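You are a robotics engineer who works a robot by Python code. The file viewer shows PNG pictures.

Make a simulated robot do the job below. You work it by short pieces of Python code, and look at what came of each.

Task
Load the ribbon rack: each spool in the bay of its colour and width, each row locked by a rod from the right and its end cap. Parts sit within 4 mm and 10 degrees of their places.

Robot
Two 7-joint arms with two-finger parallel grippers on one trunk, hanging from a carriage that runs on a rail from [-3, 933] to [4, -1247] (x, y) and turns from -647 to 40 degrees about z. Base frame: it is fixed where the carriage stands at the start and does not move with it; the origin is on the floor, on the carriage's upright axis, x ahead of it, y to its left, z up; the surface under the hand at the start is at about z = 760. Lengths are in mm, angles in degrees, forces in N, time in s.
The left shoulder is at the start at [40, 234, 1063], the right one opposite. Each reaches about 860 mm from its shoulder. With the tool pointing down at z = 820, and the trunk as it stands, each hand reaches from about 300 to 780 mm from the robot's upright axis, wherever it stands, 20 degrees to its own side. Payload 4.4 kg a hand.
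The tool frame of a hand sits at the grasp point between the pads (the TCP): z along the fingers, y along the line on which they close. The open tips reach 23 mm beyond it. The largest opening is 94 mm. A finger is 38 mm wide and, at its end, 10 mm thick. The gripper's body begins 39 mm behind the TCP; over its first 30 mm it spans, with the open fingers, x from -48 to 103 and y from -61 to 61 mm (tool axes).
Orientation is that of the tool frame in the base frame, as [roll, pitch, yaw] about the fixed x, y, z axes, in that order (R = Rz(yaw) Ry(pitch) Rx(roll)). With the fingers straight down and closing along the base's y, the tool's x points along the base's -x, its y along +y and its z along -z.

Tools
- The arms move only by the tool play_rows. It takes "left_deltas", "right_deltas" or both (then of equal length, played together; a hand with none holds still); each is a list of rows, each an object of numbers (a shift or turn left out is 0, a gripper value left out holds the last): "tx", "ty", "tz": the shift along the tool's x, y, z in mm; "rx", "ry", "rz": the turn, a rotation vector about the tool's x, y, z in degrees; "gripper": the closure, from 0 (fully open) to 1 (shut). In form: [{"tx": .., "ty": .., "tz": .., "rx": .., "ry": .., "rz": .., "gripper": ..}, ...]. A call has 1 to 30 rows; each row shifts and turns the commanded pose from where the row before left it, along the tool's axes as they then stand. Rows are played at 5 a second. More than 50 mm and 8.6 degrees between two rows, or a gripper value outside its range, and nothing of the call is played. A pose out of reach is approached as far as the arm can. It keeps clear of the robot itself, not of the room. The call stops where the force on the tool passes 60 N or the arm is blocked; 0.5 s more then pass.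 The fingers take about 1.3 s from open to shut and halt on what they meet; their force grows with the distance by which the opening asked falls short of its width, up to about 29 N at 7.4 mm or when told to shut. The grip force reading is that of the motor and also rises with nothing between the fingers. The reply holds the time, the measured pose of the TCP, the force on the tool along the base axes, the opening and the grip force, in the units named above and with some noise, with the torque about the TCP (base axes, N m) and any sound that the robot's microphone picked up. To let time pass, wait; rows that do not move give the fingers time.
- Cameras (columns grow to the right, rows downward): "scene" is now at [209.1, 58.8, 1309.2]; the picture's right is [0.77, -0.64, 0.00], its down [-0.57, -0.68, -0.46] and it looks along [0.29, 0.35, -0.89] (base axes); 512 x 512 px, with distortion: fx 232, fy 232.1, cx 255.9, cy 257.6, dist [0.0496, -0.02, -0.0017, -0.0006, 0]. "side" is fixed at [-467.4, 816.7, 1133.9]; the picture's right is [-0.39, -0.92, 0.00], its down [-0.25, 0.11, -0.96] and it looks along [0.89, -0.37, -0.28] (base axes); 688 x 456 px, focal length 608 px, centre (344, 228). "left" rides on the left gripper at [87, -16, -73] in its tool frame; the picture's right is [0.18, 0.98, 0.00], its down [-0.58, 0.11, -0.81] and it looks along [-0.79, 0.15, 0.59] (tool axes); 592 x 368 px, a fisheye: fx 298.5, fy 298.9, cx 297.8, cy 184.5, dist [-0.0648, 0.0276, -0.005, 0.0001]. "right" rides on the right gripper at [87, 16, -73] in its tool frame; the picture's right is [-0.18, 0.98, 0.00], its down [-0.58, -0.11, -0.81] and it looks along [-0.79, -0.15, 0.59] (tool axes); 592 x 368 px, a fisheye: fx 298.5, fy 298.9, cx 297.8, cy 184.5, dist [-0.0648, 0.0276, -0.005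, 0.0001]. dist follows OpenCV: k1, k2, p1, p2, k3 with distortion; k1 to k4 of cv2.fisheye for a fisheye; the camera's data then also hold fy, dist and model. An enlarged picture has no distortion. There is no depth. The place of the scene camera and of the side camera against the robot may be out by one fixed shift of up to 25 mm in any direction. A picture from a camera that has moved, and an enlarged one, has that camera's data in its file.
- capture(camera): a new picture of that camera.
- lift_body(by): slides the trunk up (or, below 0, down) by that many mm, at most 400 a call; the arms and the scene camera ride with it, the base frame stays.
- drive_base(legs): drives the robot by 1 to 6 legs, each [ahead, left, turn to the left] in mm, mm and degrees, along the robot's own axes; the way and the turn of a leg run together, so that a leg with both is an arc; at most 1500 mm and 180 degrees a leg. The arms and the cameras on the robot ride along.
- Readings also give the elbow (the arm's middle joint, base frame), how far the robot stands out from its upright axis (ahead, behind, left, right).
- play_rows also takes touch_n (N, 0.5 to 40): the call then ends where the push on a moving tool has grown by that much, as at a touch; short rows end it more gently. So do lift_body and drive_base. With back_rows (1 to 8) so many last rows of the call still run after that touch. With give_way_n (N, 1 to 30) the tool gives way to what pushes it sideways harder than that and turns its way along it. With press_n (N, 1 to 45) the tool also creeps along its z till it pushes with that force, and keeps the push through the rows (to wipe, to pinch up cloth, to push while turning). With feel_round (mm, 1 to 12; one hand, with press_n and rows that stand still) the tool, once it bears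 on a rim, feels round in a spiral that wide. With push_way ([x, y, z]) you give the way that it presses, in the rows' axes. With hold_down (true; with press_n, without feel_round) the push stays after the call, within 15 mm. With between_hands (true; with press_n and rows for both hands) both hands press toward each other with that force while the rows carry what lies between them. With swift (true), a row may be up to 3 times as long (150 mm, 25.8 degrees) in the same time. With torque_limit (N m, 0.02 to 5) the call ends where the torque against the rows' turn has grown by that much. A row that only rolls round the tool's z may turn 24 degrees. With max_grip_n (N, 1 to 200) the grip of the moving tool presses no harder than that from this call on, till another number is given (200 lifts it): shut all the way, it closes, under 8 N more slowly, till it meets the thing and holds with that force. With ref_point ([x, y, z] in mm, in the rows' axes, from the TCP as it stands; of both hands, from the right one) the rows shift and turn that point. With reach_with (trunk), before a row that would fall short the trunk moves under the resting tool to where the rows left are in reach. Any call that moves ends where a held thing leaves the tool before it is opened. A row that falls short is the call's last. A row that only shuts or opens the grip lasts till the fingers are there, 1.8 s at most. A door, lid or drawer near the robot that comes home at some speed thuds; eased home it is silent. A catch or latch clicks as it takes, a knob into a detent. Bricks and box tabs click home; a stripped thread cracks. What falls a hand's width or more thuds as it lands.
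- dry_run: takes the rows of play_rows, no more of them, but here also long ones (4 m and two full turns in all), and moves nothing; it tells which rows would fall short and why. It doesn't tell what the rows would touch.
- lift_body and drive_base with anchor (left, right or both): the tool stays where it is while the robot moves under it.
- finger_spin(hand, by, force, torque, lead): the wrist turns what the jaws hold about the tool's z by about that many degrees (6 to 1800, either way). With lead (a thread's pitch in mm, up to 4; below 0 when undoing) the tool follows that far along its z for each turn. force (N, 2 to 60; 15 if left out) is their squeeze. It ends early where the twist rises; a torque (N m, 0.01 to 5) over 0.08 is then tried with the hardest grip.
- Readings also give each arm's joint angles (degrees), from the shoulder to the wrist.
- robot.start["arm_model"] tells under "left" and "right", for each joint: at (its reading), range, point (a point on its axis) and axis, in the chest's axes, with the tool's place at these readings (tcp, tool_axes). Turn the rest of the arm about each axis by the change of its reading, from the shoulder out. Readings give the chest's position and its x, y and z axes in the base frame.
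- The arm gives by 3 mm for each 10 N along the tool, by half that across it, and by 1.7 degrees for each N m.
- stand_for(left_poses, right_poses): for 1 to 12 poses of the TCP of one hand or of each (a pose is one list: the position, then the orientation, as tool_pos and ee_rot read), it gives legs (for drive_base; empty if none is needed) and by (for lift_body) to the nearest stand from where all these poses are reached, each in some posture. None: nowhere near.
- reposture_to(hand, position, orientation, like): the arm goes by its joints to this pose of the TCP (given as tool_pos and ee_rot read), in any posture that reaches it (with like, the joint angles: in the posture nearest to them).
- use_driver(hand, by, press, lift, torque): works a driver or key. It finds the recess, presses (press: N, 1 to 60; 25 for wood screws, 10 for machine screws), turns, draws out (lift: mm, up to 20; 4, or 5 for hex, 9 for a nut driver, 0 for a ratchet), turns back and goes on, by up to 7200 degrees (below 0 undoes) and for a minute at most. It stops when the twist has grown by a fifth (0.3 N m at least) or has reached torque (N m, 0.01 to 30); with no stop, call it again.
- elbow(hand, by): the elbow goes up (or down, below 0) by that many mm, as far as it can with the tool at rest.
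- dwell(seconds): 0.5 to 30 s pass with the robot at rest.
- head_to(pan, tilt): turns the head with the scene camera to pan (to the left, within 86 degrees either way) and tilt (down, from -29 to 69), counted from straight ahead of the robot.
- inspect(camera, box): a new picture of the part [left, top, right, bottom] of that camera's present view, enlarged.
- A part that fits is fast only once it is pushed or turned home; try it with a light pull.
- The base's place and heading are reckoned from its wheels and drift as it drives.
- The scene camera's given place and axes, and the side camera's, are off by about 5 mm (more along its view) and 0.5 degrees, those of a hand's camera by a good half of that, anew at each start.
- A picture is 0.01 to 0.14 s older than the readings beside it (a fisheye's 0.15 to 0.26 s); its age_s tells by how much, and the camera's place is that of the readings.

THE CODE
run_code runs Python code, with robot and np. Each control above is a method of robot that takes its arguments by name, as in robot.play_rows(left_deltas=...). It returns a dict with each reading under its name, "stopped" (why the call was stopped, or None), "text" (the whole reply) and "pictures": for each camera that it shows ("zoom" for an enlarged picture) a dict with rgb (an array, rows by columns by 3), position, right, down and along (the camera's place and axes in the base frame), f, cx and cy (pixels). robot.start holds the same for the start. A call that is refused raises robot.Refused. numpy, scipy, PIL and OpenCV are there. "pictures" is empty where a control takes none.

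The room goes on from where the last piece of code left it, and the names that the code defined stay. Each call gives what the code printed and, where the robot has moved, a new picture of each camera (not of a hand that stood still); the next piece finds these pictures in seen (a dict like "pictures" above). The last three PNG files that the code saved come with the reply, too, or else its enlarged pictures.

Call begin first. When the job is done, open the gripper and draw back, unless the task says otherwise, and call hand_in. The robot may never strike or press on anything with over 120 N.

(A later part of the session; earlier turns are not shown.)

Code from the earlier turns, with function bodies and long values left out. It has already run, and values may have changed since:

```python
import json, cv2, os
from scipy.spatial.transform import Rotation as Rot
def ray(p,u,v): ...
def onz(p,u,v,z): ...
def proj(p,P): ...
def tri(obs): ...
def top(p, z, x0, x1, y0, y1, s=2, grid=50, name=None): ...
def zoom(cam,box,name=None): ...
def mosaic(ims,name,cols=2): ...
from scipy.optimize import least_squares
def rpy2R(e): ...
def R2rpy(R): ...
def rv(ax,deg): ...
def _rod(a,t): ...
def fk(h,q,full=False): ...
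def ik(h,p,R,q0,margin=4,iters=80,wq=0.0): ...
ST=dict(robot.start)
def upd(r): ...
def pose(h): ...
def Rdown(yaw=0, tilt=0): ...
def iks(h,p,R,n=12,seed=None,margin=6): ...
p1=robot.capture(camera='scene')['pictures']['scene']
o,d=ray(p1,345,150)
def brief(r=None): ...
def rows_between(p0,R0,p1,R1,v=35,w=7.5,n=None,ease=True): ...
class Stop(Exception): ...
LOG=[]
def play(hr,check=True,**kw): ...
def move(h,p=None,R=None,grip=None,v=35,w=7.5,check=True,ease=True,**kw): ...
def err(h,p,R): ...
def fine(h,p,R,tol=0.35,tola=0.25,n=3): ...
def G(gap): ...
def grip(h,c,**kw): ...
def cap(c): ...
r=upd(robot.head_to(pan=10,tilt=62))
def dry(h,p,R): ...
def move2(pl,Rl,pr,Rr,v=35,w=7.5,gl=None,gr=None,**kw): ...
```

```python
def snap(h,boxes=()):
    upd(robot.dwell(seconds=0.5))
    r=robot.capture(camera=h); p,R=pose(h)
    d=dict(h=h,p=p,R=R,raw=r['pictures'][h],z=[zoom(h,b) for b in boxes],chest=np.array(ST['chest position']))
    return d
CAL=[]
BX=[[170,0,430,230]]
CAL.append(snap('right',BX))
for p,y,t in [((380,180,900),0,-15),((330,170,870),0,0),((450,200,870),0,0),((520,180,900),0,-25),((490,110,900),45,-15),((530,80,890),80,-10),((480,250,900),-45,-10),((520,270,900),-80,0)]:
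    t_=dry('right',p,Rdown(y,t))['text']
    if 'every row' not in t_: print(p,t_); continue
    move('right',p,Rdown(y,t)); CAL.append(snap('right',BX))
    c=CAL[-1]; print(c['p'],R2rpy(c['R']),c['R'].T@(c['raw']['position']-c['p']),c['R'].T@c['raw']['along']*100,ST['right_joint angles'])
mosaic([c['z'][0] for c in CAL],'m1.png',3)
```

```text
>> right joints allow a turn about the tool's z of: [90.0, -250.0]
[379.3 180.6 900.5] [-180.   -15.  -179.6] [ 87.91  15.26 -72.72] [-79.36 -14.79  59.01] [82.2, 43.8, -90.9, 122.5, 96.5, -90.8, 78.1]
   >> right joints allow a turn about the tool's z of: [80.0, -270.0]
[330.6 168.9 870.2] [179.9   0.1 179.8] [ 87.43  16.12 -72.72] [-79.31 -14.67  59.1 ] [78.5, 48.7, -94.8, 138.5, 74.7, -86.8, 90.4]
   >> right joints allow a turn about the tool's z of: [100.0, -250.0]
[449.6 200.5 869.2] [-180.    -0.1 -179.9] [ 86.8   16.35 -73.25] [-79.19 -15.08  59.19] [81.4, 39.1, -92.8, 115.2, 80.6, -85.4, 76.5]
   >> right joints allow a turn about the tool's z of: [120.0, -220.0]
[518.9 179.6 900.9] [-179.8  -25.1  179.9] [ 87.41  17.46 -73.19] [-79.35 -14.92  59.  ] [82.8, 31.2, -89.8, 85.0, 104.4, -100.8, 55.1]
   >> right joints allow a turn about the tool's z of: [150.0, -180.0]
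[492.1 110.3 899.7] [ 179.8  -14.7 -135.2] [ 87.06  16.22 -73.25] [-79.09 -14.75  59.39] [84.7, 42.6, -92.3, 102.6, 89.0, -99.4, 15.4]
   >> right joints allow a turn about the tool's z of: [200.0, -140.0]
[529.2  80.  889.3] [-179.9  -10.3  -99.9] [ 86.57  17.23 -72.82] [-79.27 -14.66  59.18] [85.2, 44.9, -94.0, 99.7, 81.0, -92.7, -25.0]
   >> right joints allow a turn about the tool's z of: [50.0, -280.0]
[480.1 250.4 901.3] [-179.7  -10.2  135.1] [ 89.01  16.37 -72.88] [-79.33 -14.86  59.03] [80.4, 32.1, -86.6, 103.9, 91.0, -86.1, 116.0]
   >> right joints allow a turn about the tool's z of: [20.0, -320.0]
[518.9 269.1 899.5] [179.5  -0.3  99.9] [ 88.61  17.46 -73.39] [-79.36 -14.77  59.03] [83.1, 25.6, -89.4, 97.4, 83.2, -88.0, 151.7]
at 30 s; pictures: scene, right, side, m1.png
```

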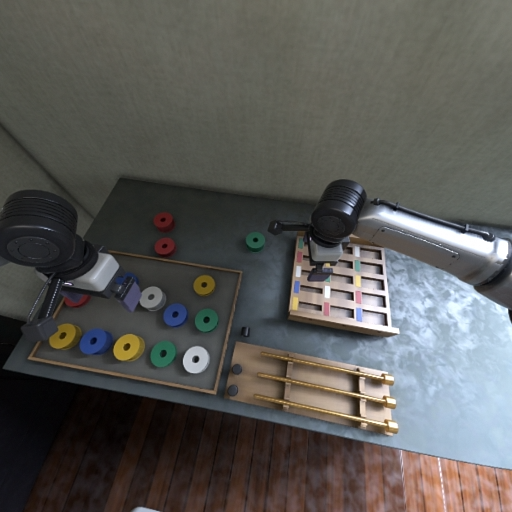

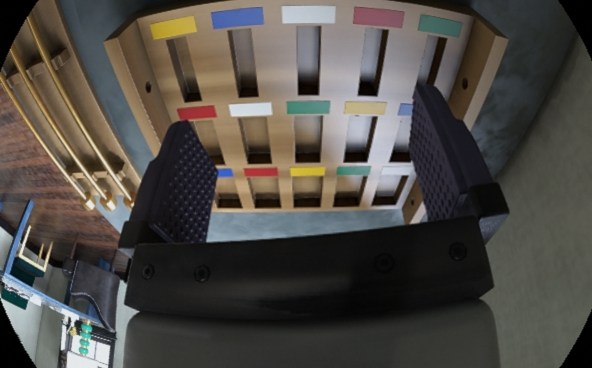

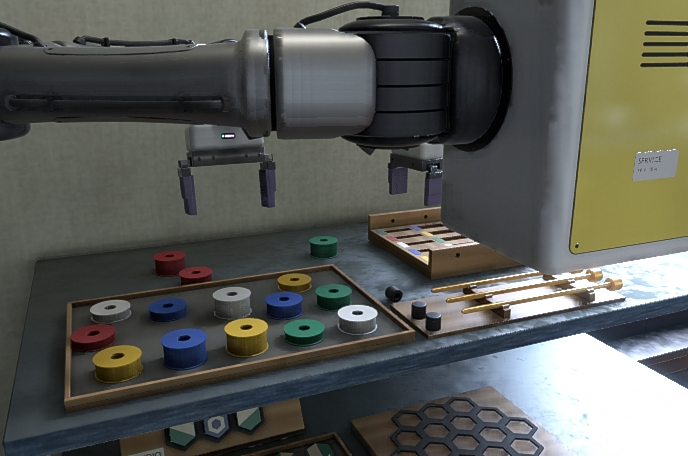

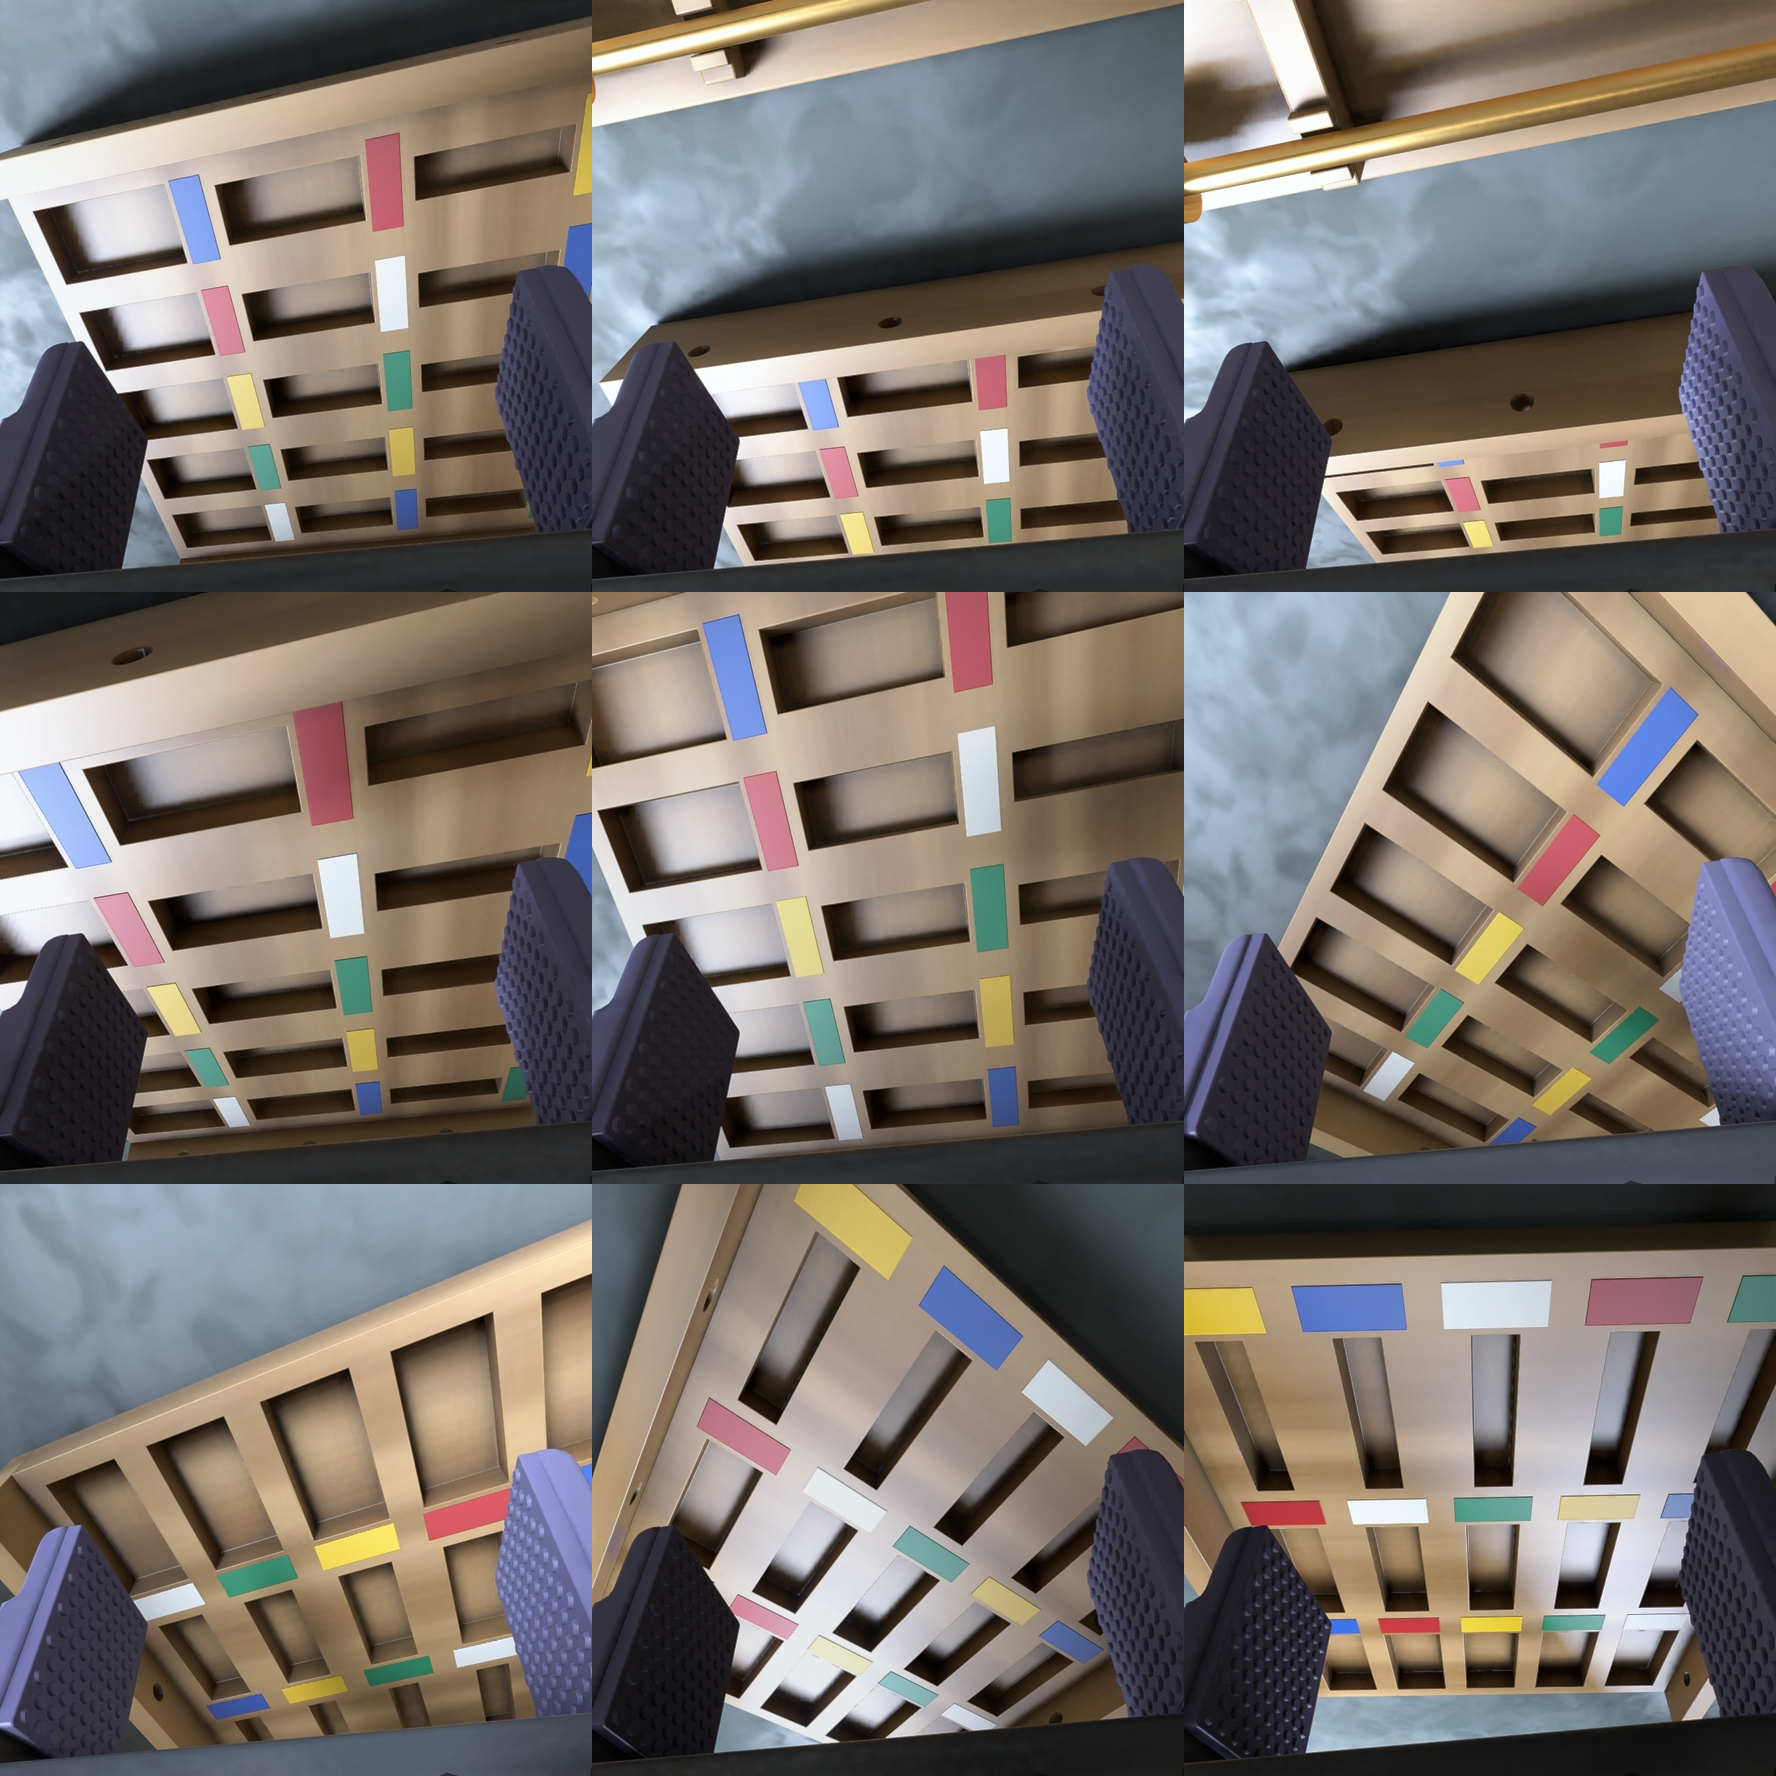

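```python
COL=[['yellow','blue','white','red','green'],['red','white','green','yellow','blue'],['blue','red','yellow','green','white']] # row0 narrow (+y), bay0 near
ims=[top(c['z'][0],783,370,680,40,330,s=1.6,grid=50) for c in CAL]
mosaic(ims,'m1.png',3)
```

```text
at 30 s; pictures: m1.png
```

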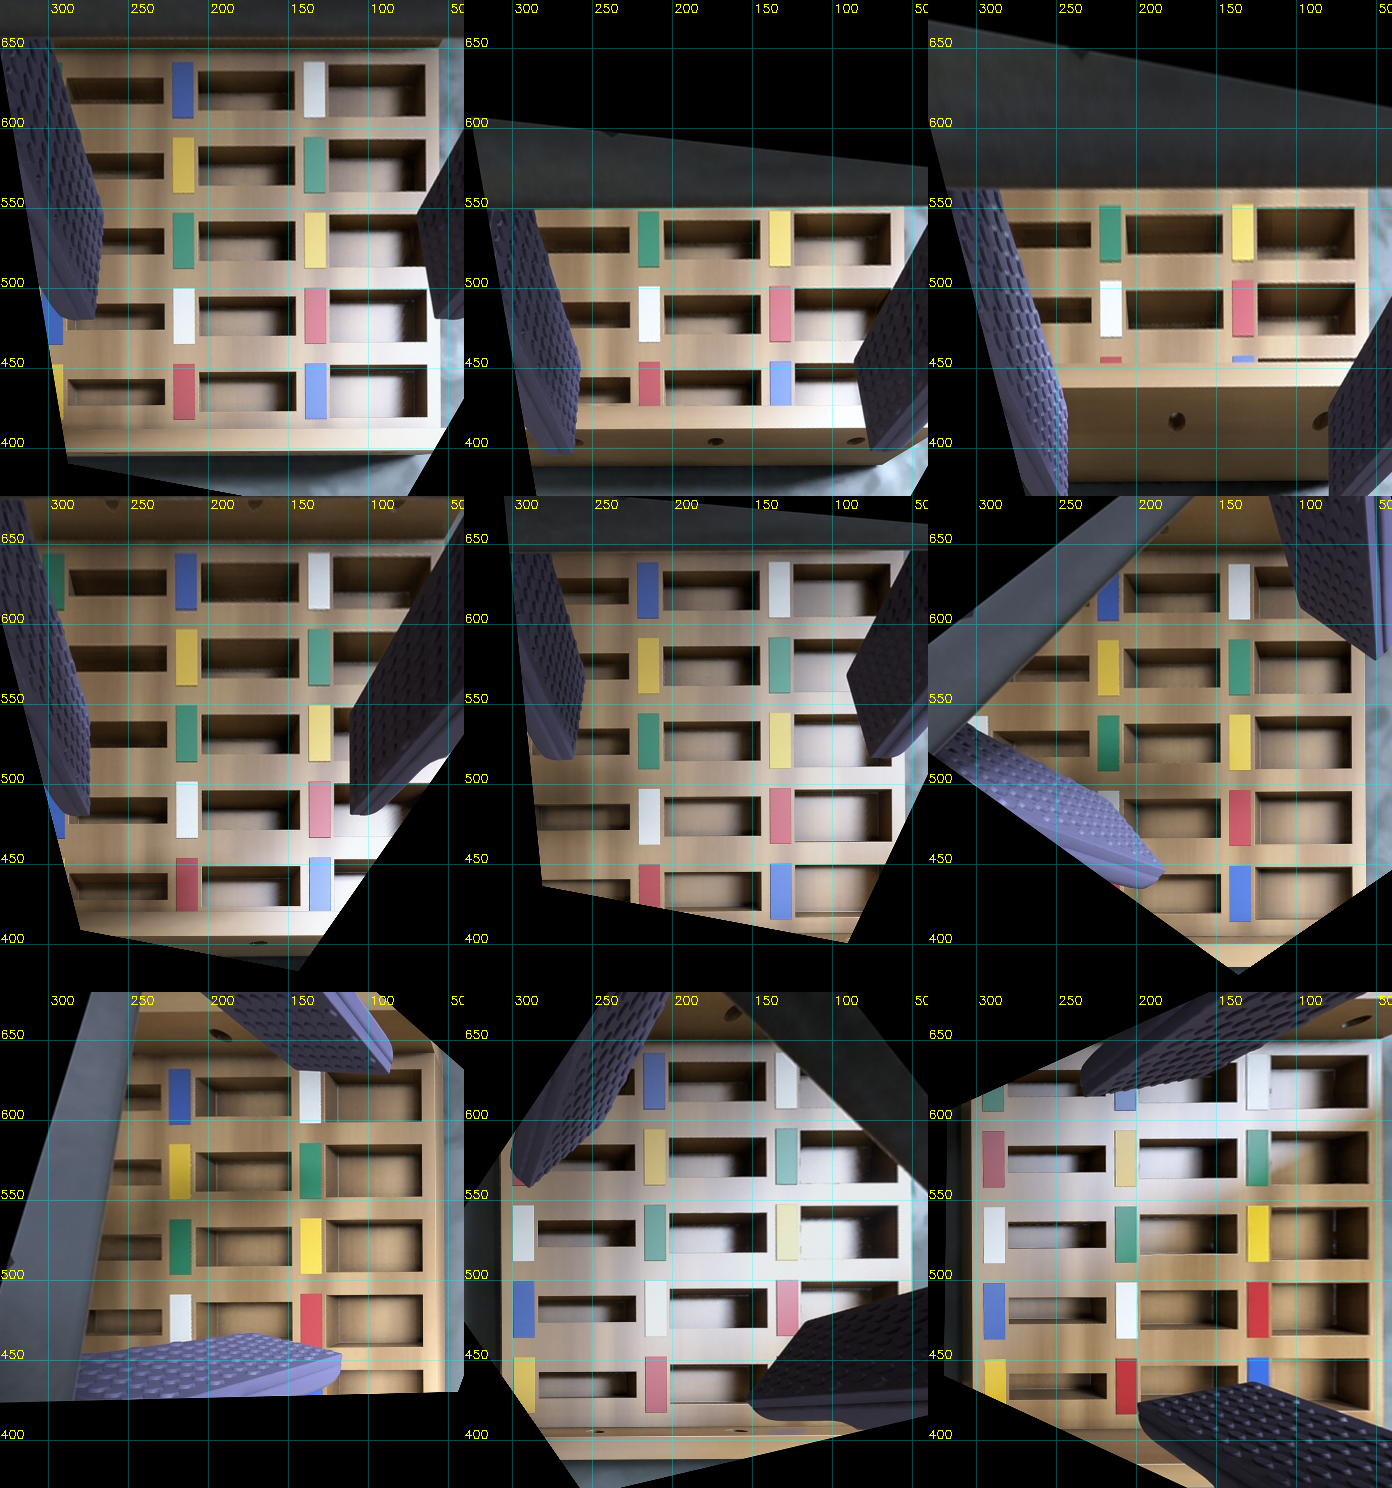

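```python
def rect_blob(p,cx,cy,z,s=4,hw=(28,18),tol=16):
    im=top(p,z,cx-hw[0],cx+hw[0],cy-hw[1],cy+hw[1],s=s,grid=0)
    lab=cv2.cvtColor(cv2.GaussianBlur(im,(0,0),0.8),cv2.COLOR_RGB2LAB).astype(np.float32)
    H,W=im.shape[:2]
    best=None
    for dx,dy in[(0,0),(0,4),(0,-4)]:
        r0,c0=H//2+dx*s,W//2+dy*s
        ref=np.median(lab[r0-12:r0+12,c0-3:c0+3].reshape(-1,3),0)
        d=np.sqrt((((lab-ref)*[0.45,1,1])**2).sum(-1))
        for tl in (tol*0.6,tol,tol*1.4):
            m=(d<tl).astype(np.uint8); m=cv2.morphologyEx(m,cv2.MORPH_OPEN,np.ones((5,5),np.uint8))
            n,lb=cv2.connectedComponents(m); k=lb[r0,c0]
            if k==0: continue
            rr,cc=np.nonzero(lb==k)
            a=len(rr)/s/s; L=(rr.max()-rr.min()+1)/s; Wd=(cc.max()-cc.min()+1)/s
            if 32.5<L<37 and 12<Wd<15.5 and a/(L*Wd)>0.88:
                sc_=a/(L*Wd)
                if best is None or sc_>best[0]: best=(sc_,cx+hw[0]-rr.mean()/s,cy+hw[1]-cc.mean()/s,L,Wd)
    return best
def labelobs(c,X0=434.5,Y0=296,px=47,py=82,z=783,pics=None):
    out=[]
    for p in (pics or c['z']):
      for i in range(3):
        for j in range(5):
            b=rect_blob(p,X0+px*j,Y0-py*i,z)
            if b:
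                uv=proj(p,[b[1],b[2],z]); o,d=ray(p,*uv)
                rw=c['raw']; Rc=np.array([rw['right'],rw['down'],rw['along']]).T
                out.append((i,j,np.linalg.solve(Rc,d),b[3],b[4]))
    return out
for c in CAL: c['obs']=labelobs(c)
print([len(c['obs']) for c in CAL])
def camR(rw):
    Rc=np.array([rw['right'],rw['down'],rw['along']]).T
    U,_,Vt=np.linalg.svd(Rc); return U@Vt
def lab_xyz(x,i,j):
    return np.array(x[:3])+rv([0,0,1],x[3])@np.array([x[4]*(j-2),-x[5]*(i-1),0])
NOM={'right':(np.array([87,16,-73.]),camR(dict(right=[-0.184,0.983,0],down=[-0.580,-0.109,-0.807],along=[-0.793,-0.148,0.590]))),
     'left':(np.array([87,-16,-73.]),camR(dict(right=[0.184,0.983,0],down=[-0.580,0.109,-0.807],along=[-0.793,0.148,0.590])))}
def res(x,mode,views):
    out=[]
    for c in views:
        if mode=='cam': o=c['raw']['position'];Rc=camR(c['raw'])
        else: o=c['p']+c['R']@NOM[c['h']][0];Rc=c['R']@NOM[c['h']][1]
        o=o+Rc@x[6:9];Rc=Rc@Rot.from_rotvec(np.radians(x[9:12])).as_matrix()
        for i,j,d,_,_ in c['obs']:
            v=Rc.T@(lab_xyz(x,i,j)-o); out+=list(np.cross(v,d))
    return np.r_[out,x[6:9]*0.05,x[9:12]*0.3]
for mode in('cam','tool'):
    s=least_squares(res,np.r_[528,214,785,0,47,82,np.zeros(6)],args=(mode,CAL),loss='soft_l1',f_scale=0.5)
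    print(mode,s.x,np.sqrt(np.mean(s.fun**2)))
```

```text
[10, 4, 4, 10, 9, 7, 7, 10, 10]
cam [524.91 211.07 788.01   0.02  45.87  80.27  -1.63  -1.69   0.08  -0.25  -0.44   0.06] 0.4157685466288778
tool [524.98 211.26 789.37  -0.33  46.01  80.24  -0.03  -0.72  -2.23  -0.09  -0.7    0.27] 0.31574925577473706
at 30 s; pictures: none, as the robot has not moved
```

```python
XT=s.x.copy()
def campose(c,x=None):
    x=EXT[c['h']] if x is None else x
    o=c['p']+c['R']@NOM[c['h']][0];Rc=c['R']@NOM[c['h']][1]
    return o+Rc@x[:3], Rc@Rot.from_rotvec(np.radians(x[3:6])).as_matrix()
EXT={'right':XT[6:12].copy(),'left':np.zeros(6)}
def fixpic(p,c,oc=None):
    o,Rc=campose(c) if oc is None else oc
    D=Rc@camR(c['raw']).T
    q=dict(p); q['position']=o
    for k in('right','down','along'): q[k]=D@p[k]
    return q
def pnp(c,X):
    o0,R0=campose(c)
    def f(y):
        o=o0+y[:3];Rc=Rot.from_rotvec(np.radians(y[3:])).as_matrix()@R0
        return np.r_[np.concatenate([np.cross(Rc.T@(lab_xyz(X,i,j)-o),d) for i,j,d,_,_ in c['obs']]),y[:3]*0.02,y[3:]*0.1]
    s=least_squares(f,np.zeros(6),loss='soft_l1',f_scale=0.3); y=s.x
    D=Rot.from_rotvec(np.radians(y[3:])).as_matrix()
    c['oc']=(o0+y[:3],D@R0)
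    dt=(o0+y[:3]+D@(c['p']-o0))-c['p']
    return dt,y[3:],np.sqrt(np.mean(s.fun**2))
for c in CAL:
    print(c['p'],*pnp(c,XT), 'cam-tool',c['raw']['position']-(c['p']+c['R']@NOM['right'][0]))
ims=[top(fixpic(CAL[k]['z'][0],CAL[k],CAL[k]['oc']),XT[2]-0.3,405,650,40,315,s=3.2,grid=10) for k in(0,8)]
mosaic(ims,'m1.png',2)
```

```text
[450.4 179.2 930.1] [-0.25 -0.83 -0.21] [ 0.18 -0.08  0.05] 0.042871034186707145 cam-tool [-0.19  0.39  0.97]
[379.3 180.6 900.5] [-0.86 -0.06 -0.27] [ 0.12 -0.21 -0.2 ] 0.011054150815622447 cam-tool [-0.95 -0.74 -0.03]
[330.6 168.9 870.2] [ 0.02  0.02 -0.19] [ 0.08 -0.08  0.1 ] 0.004368687222153111 cam-tool [-0.43  0.12 -0.28]
[449.6 200.5 869.2] [ 0.39 -0.77  0.02] [ 0.34 -0.09  0.04] 0.10276131655618866 cam-tool [0.2  0.35 0.25]
[518.9 179.6 900.9] [ 0.44 -0.26 -0.23] [ 0.19  0.03 -0.  ] 0.04091007178748946 cam-tool [-0.29  1.46  0.34]
[492.1 110.3 899.7] [ 0.05 -0.62 -0.41] [0.16 0.25 0.1 ] 0.08590622232344852 cam-tool [-0.15  0.16  0.26]
[529.2  80.  889.3] [ 0.67 -0.2   3.49] [-0.6   0.49  0.2 ] 0.19977288432699494 cam-tool [-1.14  0.6  -0.25]
[480.1 250.4 901.3] [-1.13 -0.63 -0.74] [ 0.14 -0.38  0.06] 0.2213336961691786 cam-tool [-1.16  1.67  0.23]
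[518.9 269.1 899.5] [ 0.33  0.7  -0.31] [-0.23 -0.01  0.06] 0.24266256492891042 cam-tool [1.16 1.83 0.41]
at 30 s; pictures: m1.png
```

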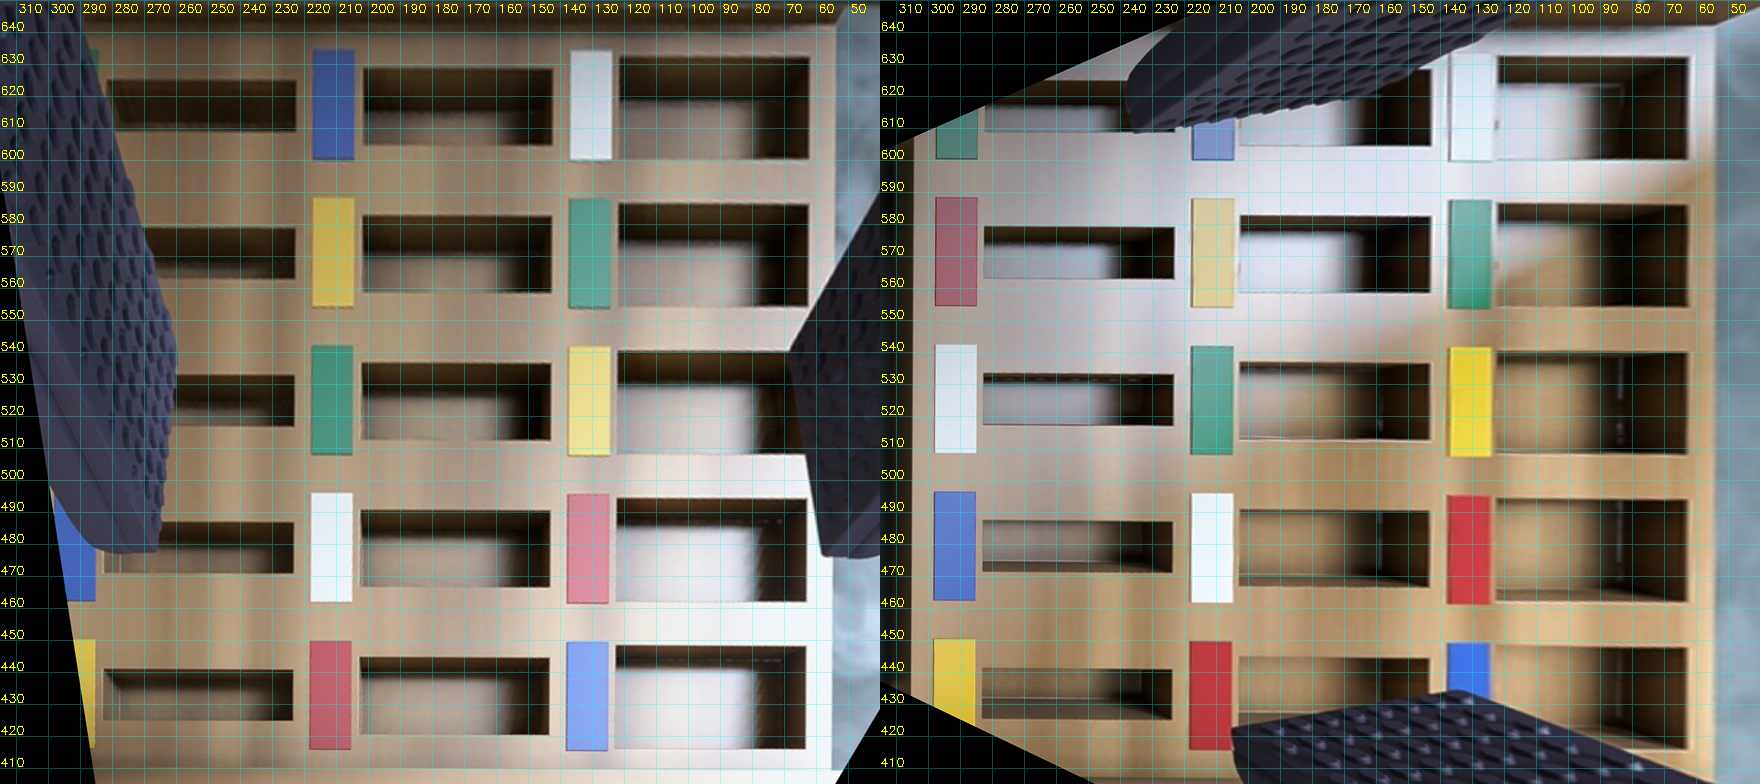

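```python
FP=[fixpic(c['z'][0],c,c['oc']) for c in CAL]
RK=dict(o=np.array([XT[0],172.8,XT[2]-0.4]),yaw=XT[3])
def rk(x,y,z): return RK['o']+rv([0,0,1],RK['yaw'])@np.array([x,y,z],float)
def irk(P): return rv([0,0,1],RK['yaw']).T@(np.asarray(P)-RK['o'])
print('mid hole outer',irk(tri([(FP[1],298,322),(FP[2],338,402)])[0]))
print('hole2 outer',irk(tri([(FP[1],108,351),(FP[2],149,427)])[0]))
print('mid hole inner',irk(tri([(FP[3],131,64),(FP[7],43,312)])[0]), tri([(FP[3],131,64),(FP[7],43,312)])[1])
def drawlines(p,segs,col=(255,0,255),up=1,im=None):
    im=cv2.resize(p['rgb'],None,fx=up,fy=up,interpolation=cv2.INTER_CUBIC) if im is None else im
    for sg in segs:
        sg=np.array(sg,float)
        if len(sg)==2: sg=np.linspace(sg[0],sg[1],20)
        if (((sg-p['position'])@p['along'])<10).any(): sg=sg[((sg-p['position'])@p['along'])>10]
        if len(sg)<2: continue
        uv=(proj(p,sg)+0.5)*up-0.5
        cv2.polylines(im,[np.round(np.clip(uv,-2e4,2e4)*16).astype(np.int32)],False,col,1,cv2.LINE_AA,4)
    return im
def circ(c,ax,r,n=48):
    ax=np.array(ax,float);ax/=np.linalg.norm(ax);a=np.cross(ax,[0.3,0.5,0.81]);a/=np.linalg.norm(a);b=np.cross(ax,a)
    t=np.linspace(0,2*np.pi,n+1);return np.array(c)+r*(np.outer(np.cos(t),a)+np.outer(np.sin(t),b))
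def planeview(p,O,eu,ev,u0,u1,v0,v1,s=4,grid=10):
    us=u0+np.arange(int((u1-u0)*s))/s; vs=v1-np.arange(int((v1-v0)*s))/s
    U,V=np.meshgrid(us,vs);P=np.array(O)+U[...,None]*np.array(eu)+V[...,None]*np.array(ev)
    uv=proj(p,P).astype(np.float32)
    im=cv2.remap(np.ascontiguousarray(p['rgb']),uv[...,0],uv[...,1],cv2.INTER_CUBIC)
    if grid:
        ov=im.copy()
        for u in np.arange(np.ceil(u0/grid)*grid,u1+1e-6,grid):
            c=int(round((u-u0)*s));cv2.line(ov,(c,0),(c,im.shape[0]),(0,255,255),1)
        for v in np.arange(np.ceil(v0/grid)*grid,v1+1e-6,grid):
            r=int(round((v1-v)*s));cv2.line(ov,(0,r),(im.shape[1],r),(0,255,255),1)
        im=cv2.addWeighted(im,0.75,ov,0.25,0)
        for u in np.arange(np.ceil(u0/grid)*grid,u1+1e-6,grid): cv2.putText(im,'%g'%u,(int((u-u0)*s)+2,12),0,0.35,(255,255,0),1)
        for v in np.arange(np.ceil(v0/grid)*grid,v1+1e-6,grid): cv2.putText(im,'%g'%v,(0,int((v1-v)*s)-2),0,0.35,(255,255,0),1)
    return im
def gam(im,g=0.6): return (255*(im/255.)**g).astype(np.uint8)
Rr=rv([0,0,1],RK['yaw'])
a=planeview(FP[2],rk(-127,0,0),Rr[:,1],[0,0,1],-140,140,-35,40,s=5)
b=planeview(FP[1],rk(-127,0,0),Rr[:,1],[0,0,1],-140,140,-35,40,s=5)
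c_=planeview(FP[3],rk(-117,0,0),Rr[:,1],[0,0,1],-140,140,-35,40,s=5)
mosaic([gam(a),gam(b),gam(c_)],'m1.png',1)
```

```text
mid hole outer [-130.84    0.43   14.55]
hole2 outer [-130.66  -79.17   14.41]
mid hole inner [-123.44   -8.14   -0.89] [4.6, 4.6]
at 30 s; pictures: m1.png
```

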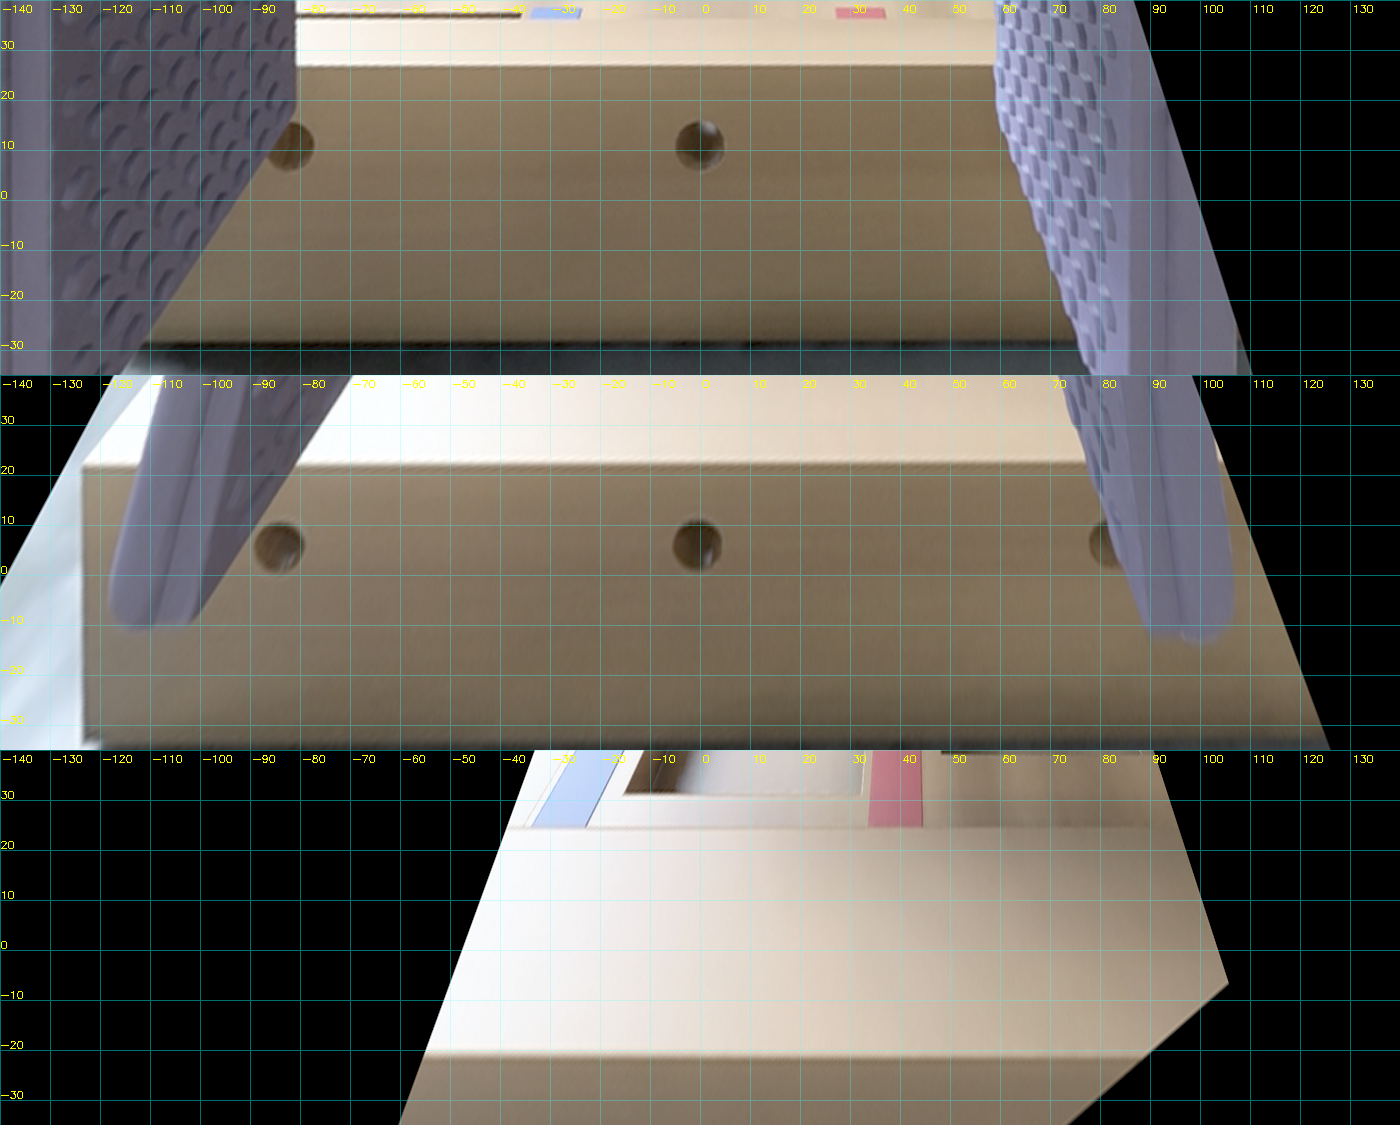

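```python
WID=[16.3,24.3,32.3]
def rackmodel(xo=130.5,xi=118.5,zt=30,zb=-25,zh=14.2,y0=-119,y1=131,pl=59.6,fl=-15,floor=False):
    S=[]
    for sx in(-1,1):
        for x in(xo,xi): S.append([rk(sx*x,y0,zt),rk(sx*x,y1,zt)])
        S.append([rk(sx*xi,y0,0),rk(sx*xi,y1,0)]); S.append([rk(sx*xo,y0,zb),rk(sx*xo,y1,zb)])
        for y in(y0,y1):
            S.append([rk(sx*xo,y,zt),rk(sx*xo,y,zb)]);S.append([rk(sx*xo,y,zt),rk(sx*xi,y,zt)]);S.append([rk(sx*xi,y,zt),rk(sx*xi,y,0)])
        for i in range(3):
            for x in(xo,xi): S.append(circ(rk(sx*x,80*(1-i),zh),Rr[:,0],4.7))
    for i in range(3):
        for j in range(5):
            x=46*(j-2);y=80*(1-i);w=WID[i]/2;l=pl/2
            for z in ([0,fl] if floor else [0]):
                cs=[rk(x-w,y-l,z),rk(x+w,y-l,z),rk(x+w,y+l,z),rk(x-w,y+l,z)]
                for k in range(4): S.append([cs[k],cs[(k+1)%4]])
    return S
ims=[drawlines(dict(FP[k],rgb=gam(FP[k]['rgb'])),rackmodel(floor=k in(4,6)),up=1.5) for k in(1,4,6,7)]
mosaic(ims,'m1.png',2)
```

```text
at 30 s; pictures: m1.png
```

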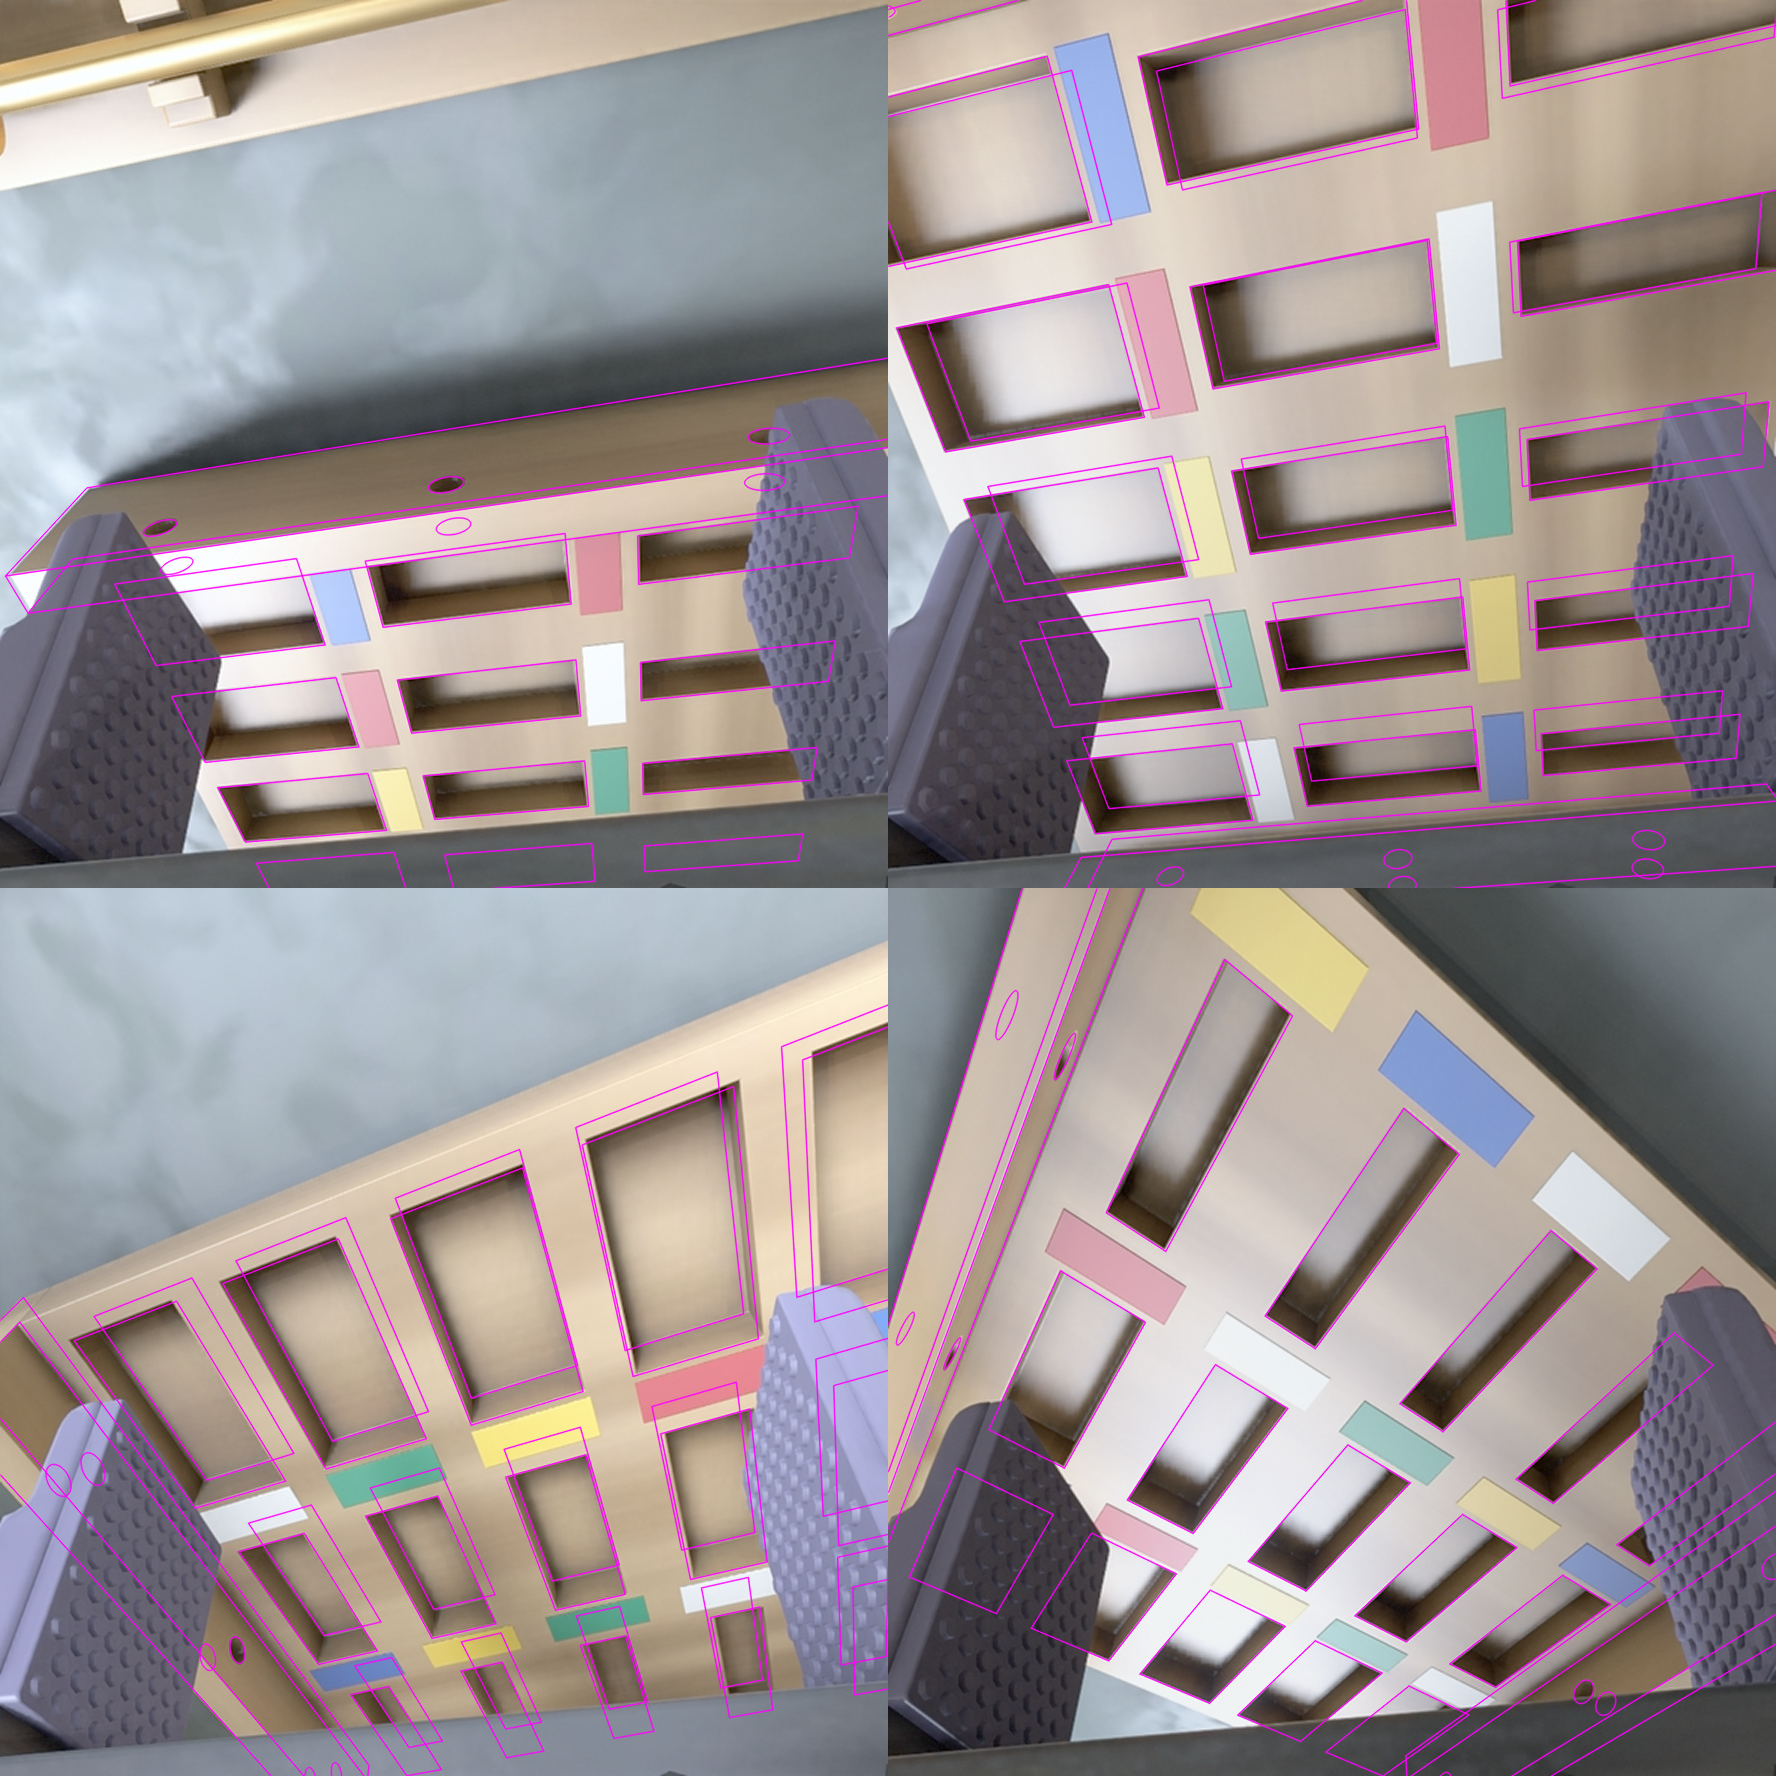

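```python
move('right',[470,-120,960],Rdown(0,0))
move('left',[420,450,950],Rdown(-30,0))
CALL=[]
for p,y,t in [((450,300,900),-45,-10),((520,270,900),-85,-10),((500,220,900),-90,10),((450,220,900),-10,-5),((520,260,880),-120,0)]:
    t_=dry('left',p,Rdown(y,t))['text']
    if 'every row' not in t_: print(p,t_); continue
    move('left',p,Rdown(y,t)); CALL.append(snap('left',BX))
    c=CALL[-1]; print(c['p'],R2rpy(c['R']),ST['left_joint angles'],ST['left_elbow'])
mosaic([c['z'][0] for c in CALL],'m1.png',3); brief()
```

```text
>> right joints allow a turn about the tool's z of: [140.0, -200.0]
   >> left joints allow a turn about the tool's z of: [220.0, -110.0]
   >> left joints allow a turn about the tool's z of: [210.0, -130.0]
[450.9 300.4 897.4] [179.6  -9.8 135.2] [85.0, 9.0, -93.7, 93.9, 90.8, -93.6, 40.6] [413.3, 601.4, 1084.5]
   >> left joints allow a turn about the tool's z of: [160.0, -180.0]
[518.5 269.2 901.7] [-179.7  -10.1   95. ] [86.4, 0.9, -94.7, 76.4, 86.3, -94.6, -9.0] [411.7, 546.1, 1094.1]
   >> left joints allow a turn about the tool's z of: [160.0, -180.0]
[503.8 220.4 898.9] [179.8   9.9  90. ] [82.2, 3.1, -89.2, 82.3, 84.0, -79.5, -10.9] [413.1, 561.1, 1065.4]
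   >> left joints allow a turn about the tool's z of: [240.0, -90.0]
[446.8 219.4 899.4] [-179.7   -5.1  169.7] [82.2, -0.2, -89.4, 86.3, 87.2, -91.0, 76.3] [410.3, 539.8, 1064.7]
   >> left joints allow a turn about the tool's z of: [120.0, -230.0]
[519.8 258.9 882.9] [-179.9    0.    60.2] [83.4, 3.9, -93.1, 79.5, 84.2, -85.5, -43.5] [413.5, 570.3, 1075.5]
t=50.1 stop=None chest=[-1.8, 340.0, 1118.9]
 l: p=[519.8, 258.9, 882.9] e=[-179.9, 0.0, 60.2] F=[-0.2, -0.1, -0.2] T=[-0.03, 0.01, 0.0] gap=93.8 gf=0.0 q=[83, 4, -93, 80, 84, -86, -44]
 r: p=[470.3, -118.6, 960.5] e=[-179.8, -0.1, -180.0] F=[0.3, 0.8, -0.3] T=[0.02, -0.01, 0.02] gap=93.8 gf=0.1 q=[86, 74, -84, 103, 89, -92, 29]
at 50 s; pictures: scene, right, left, side, m1.png
```

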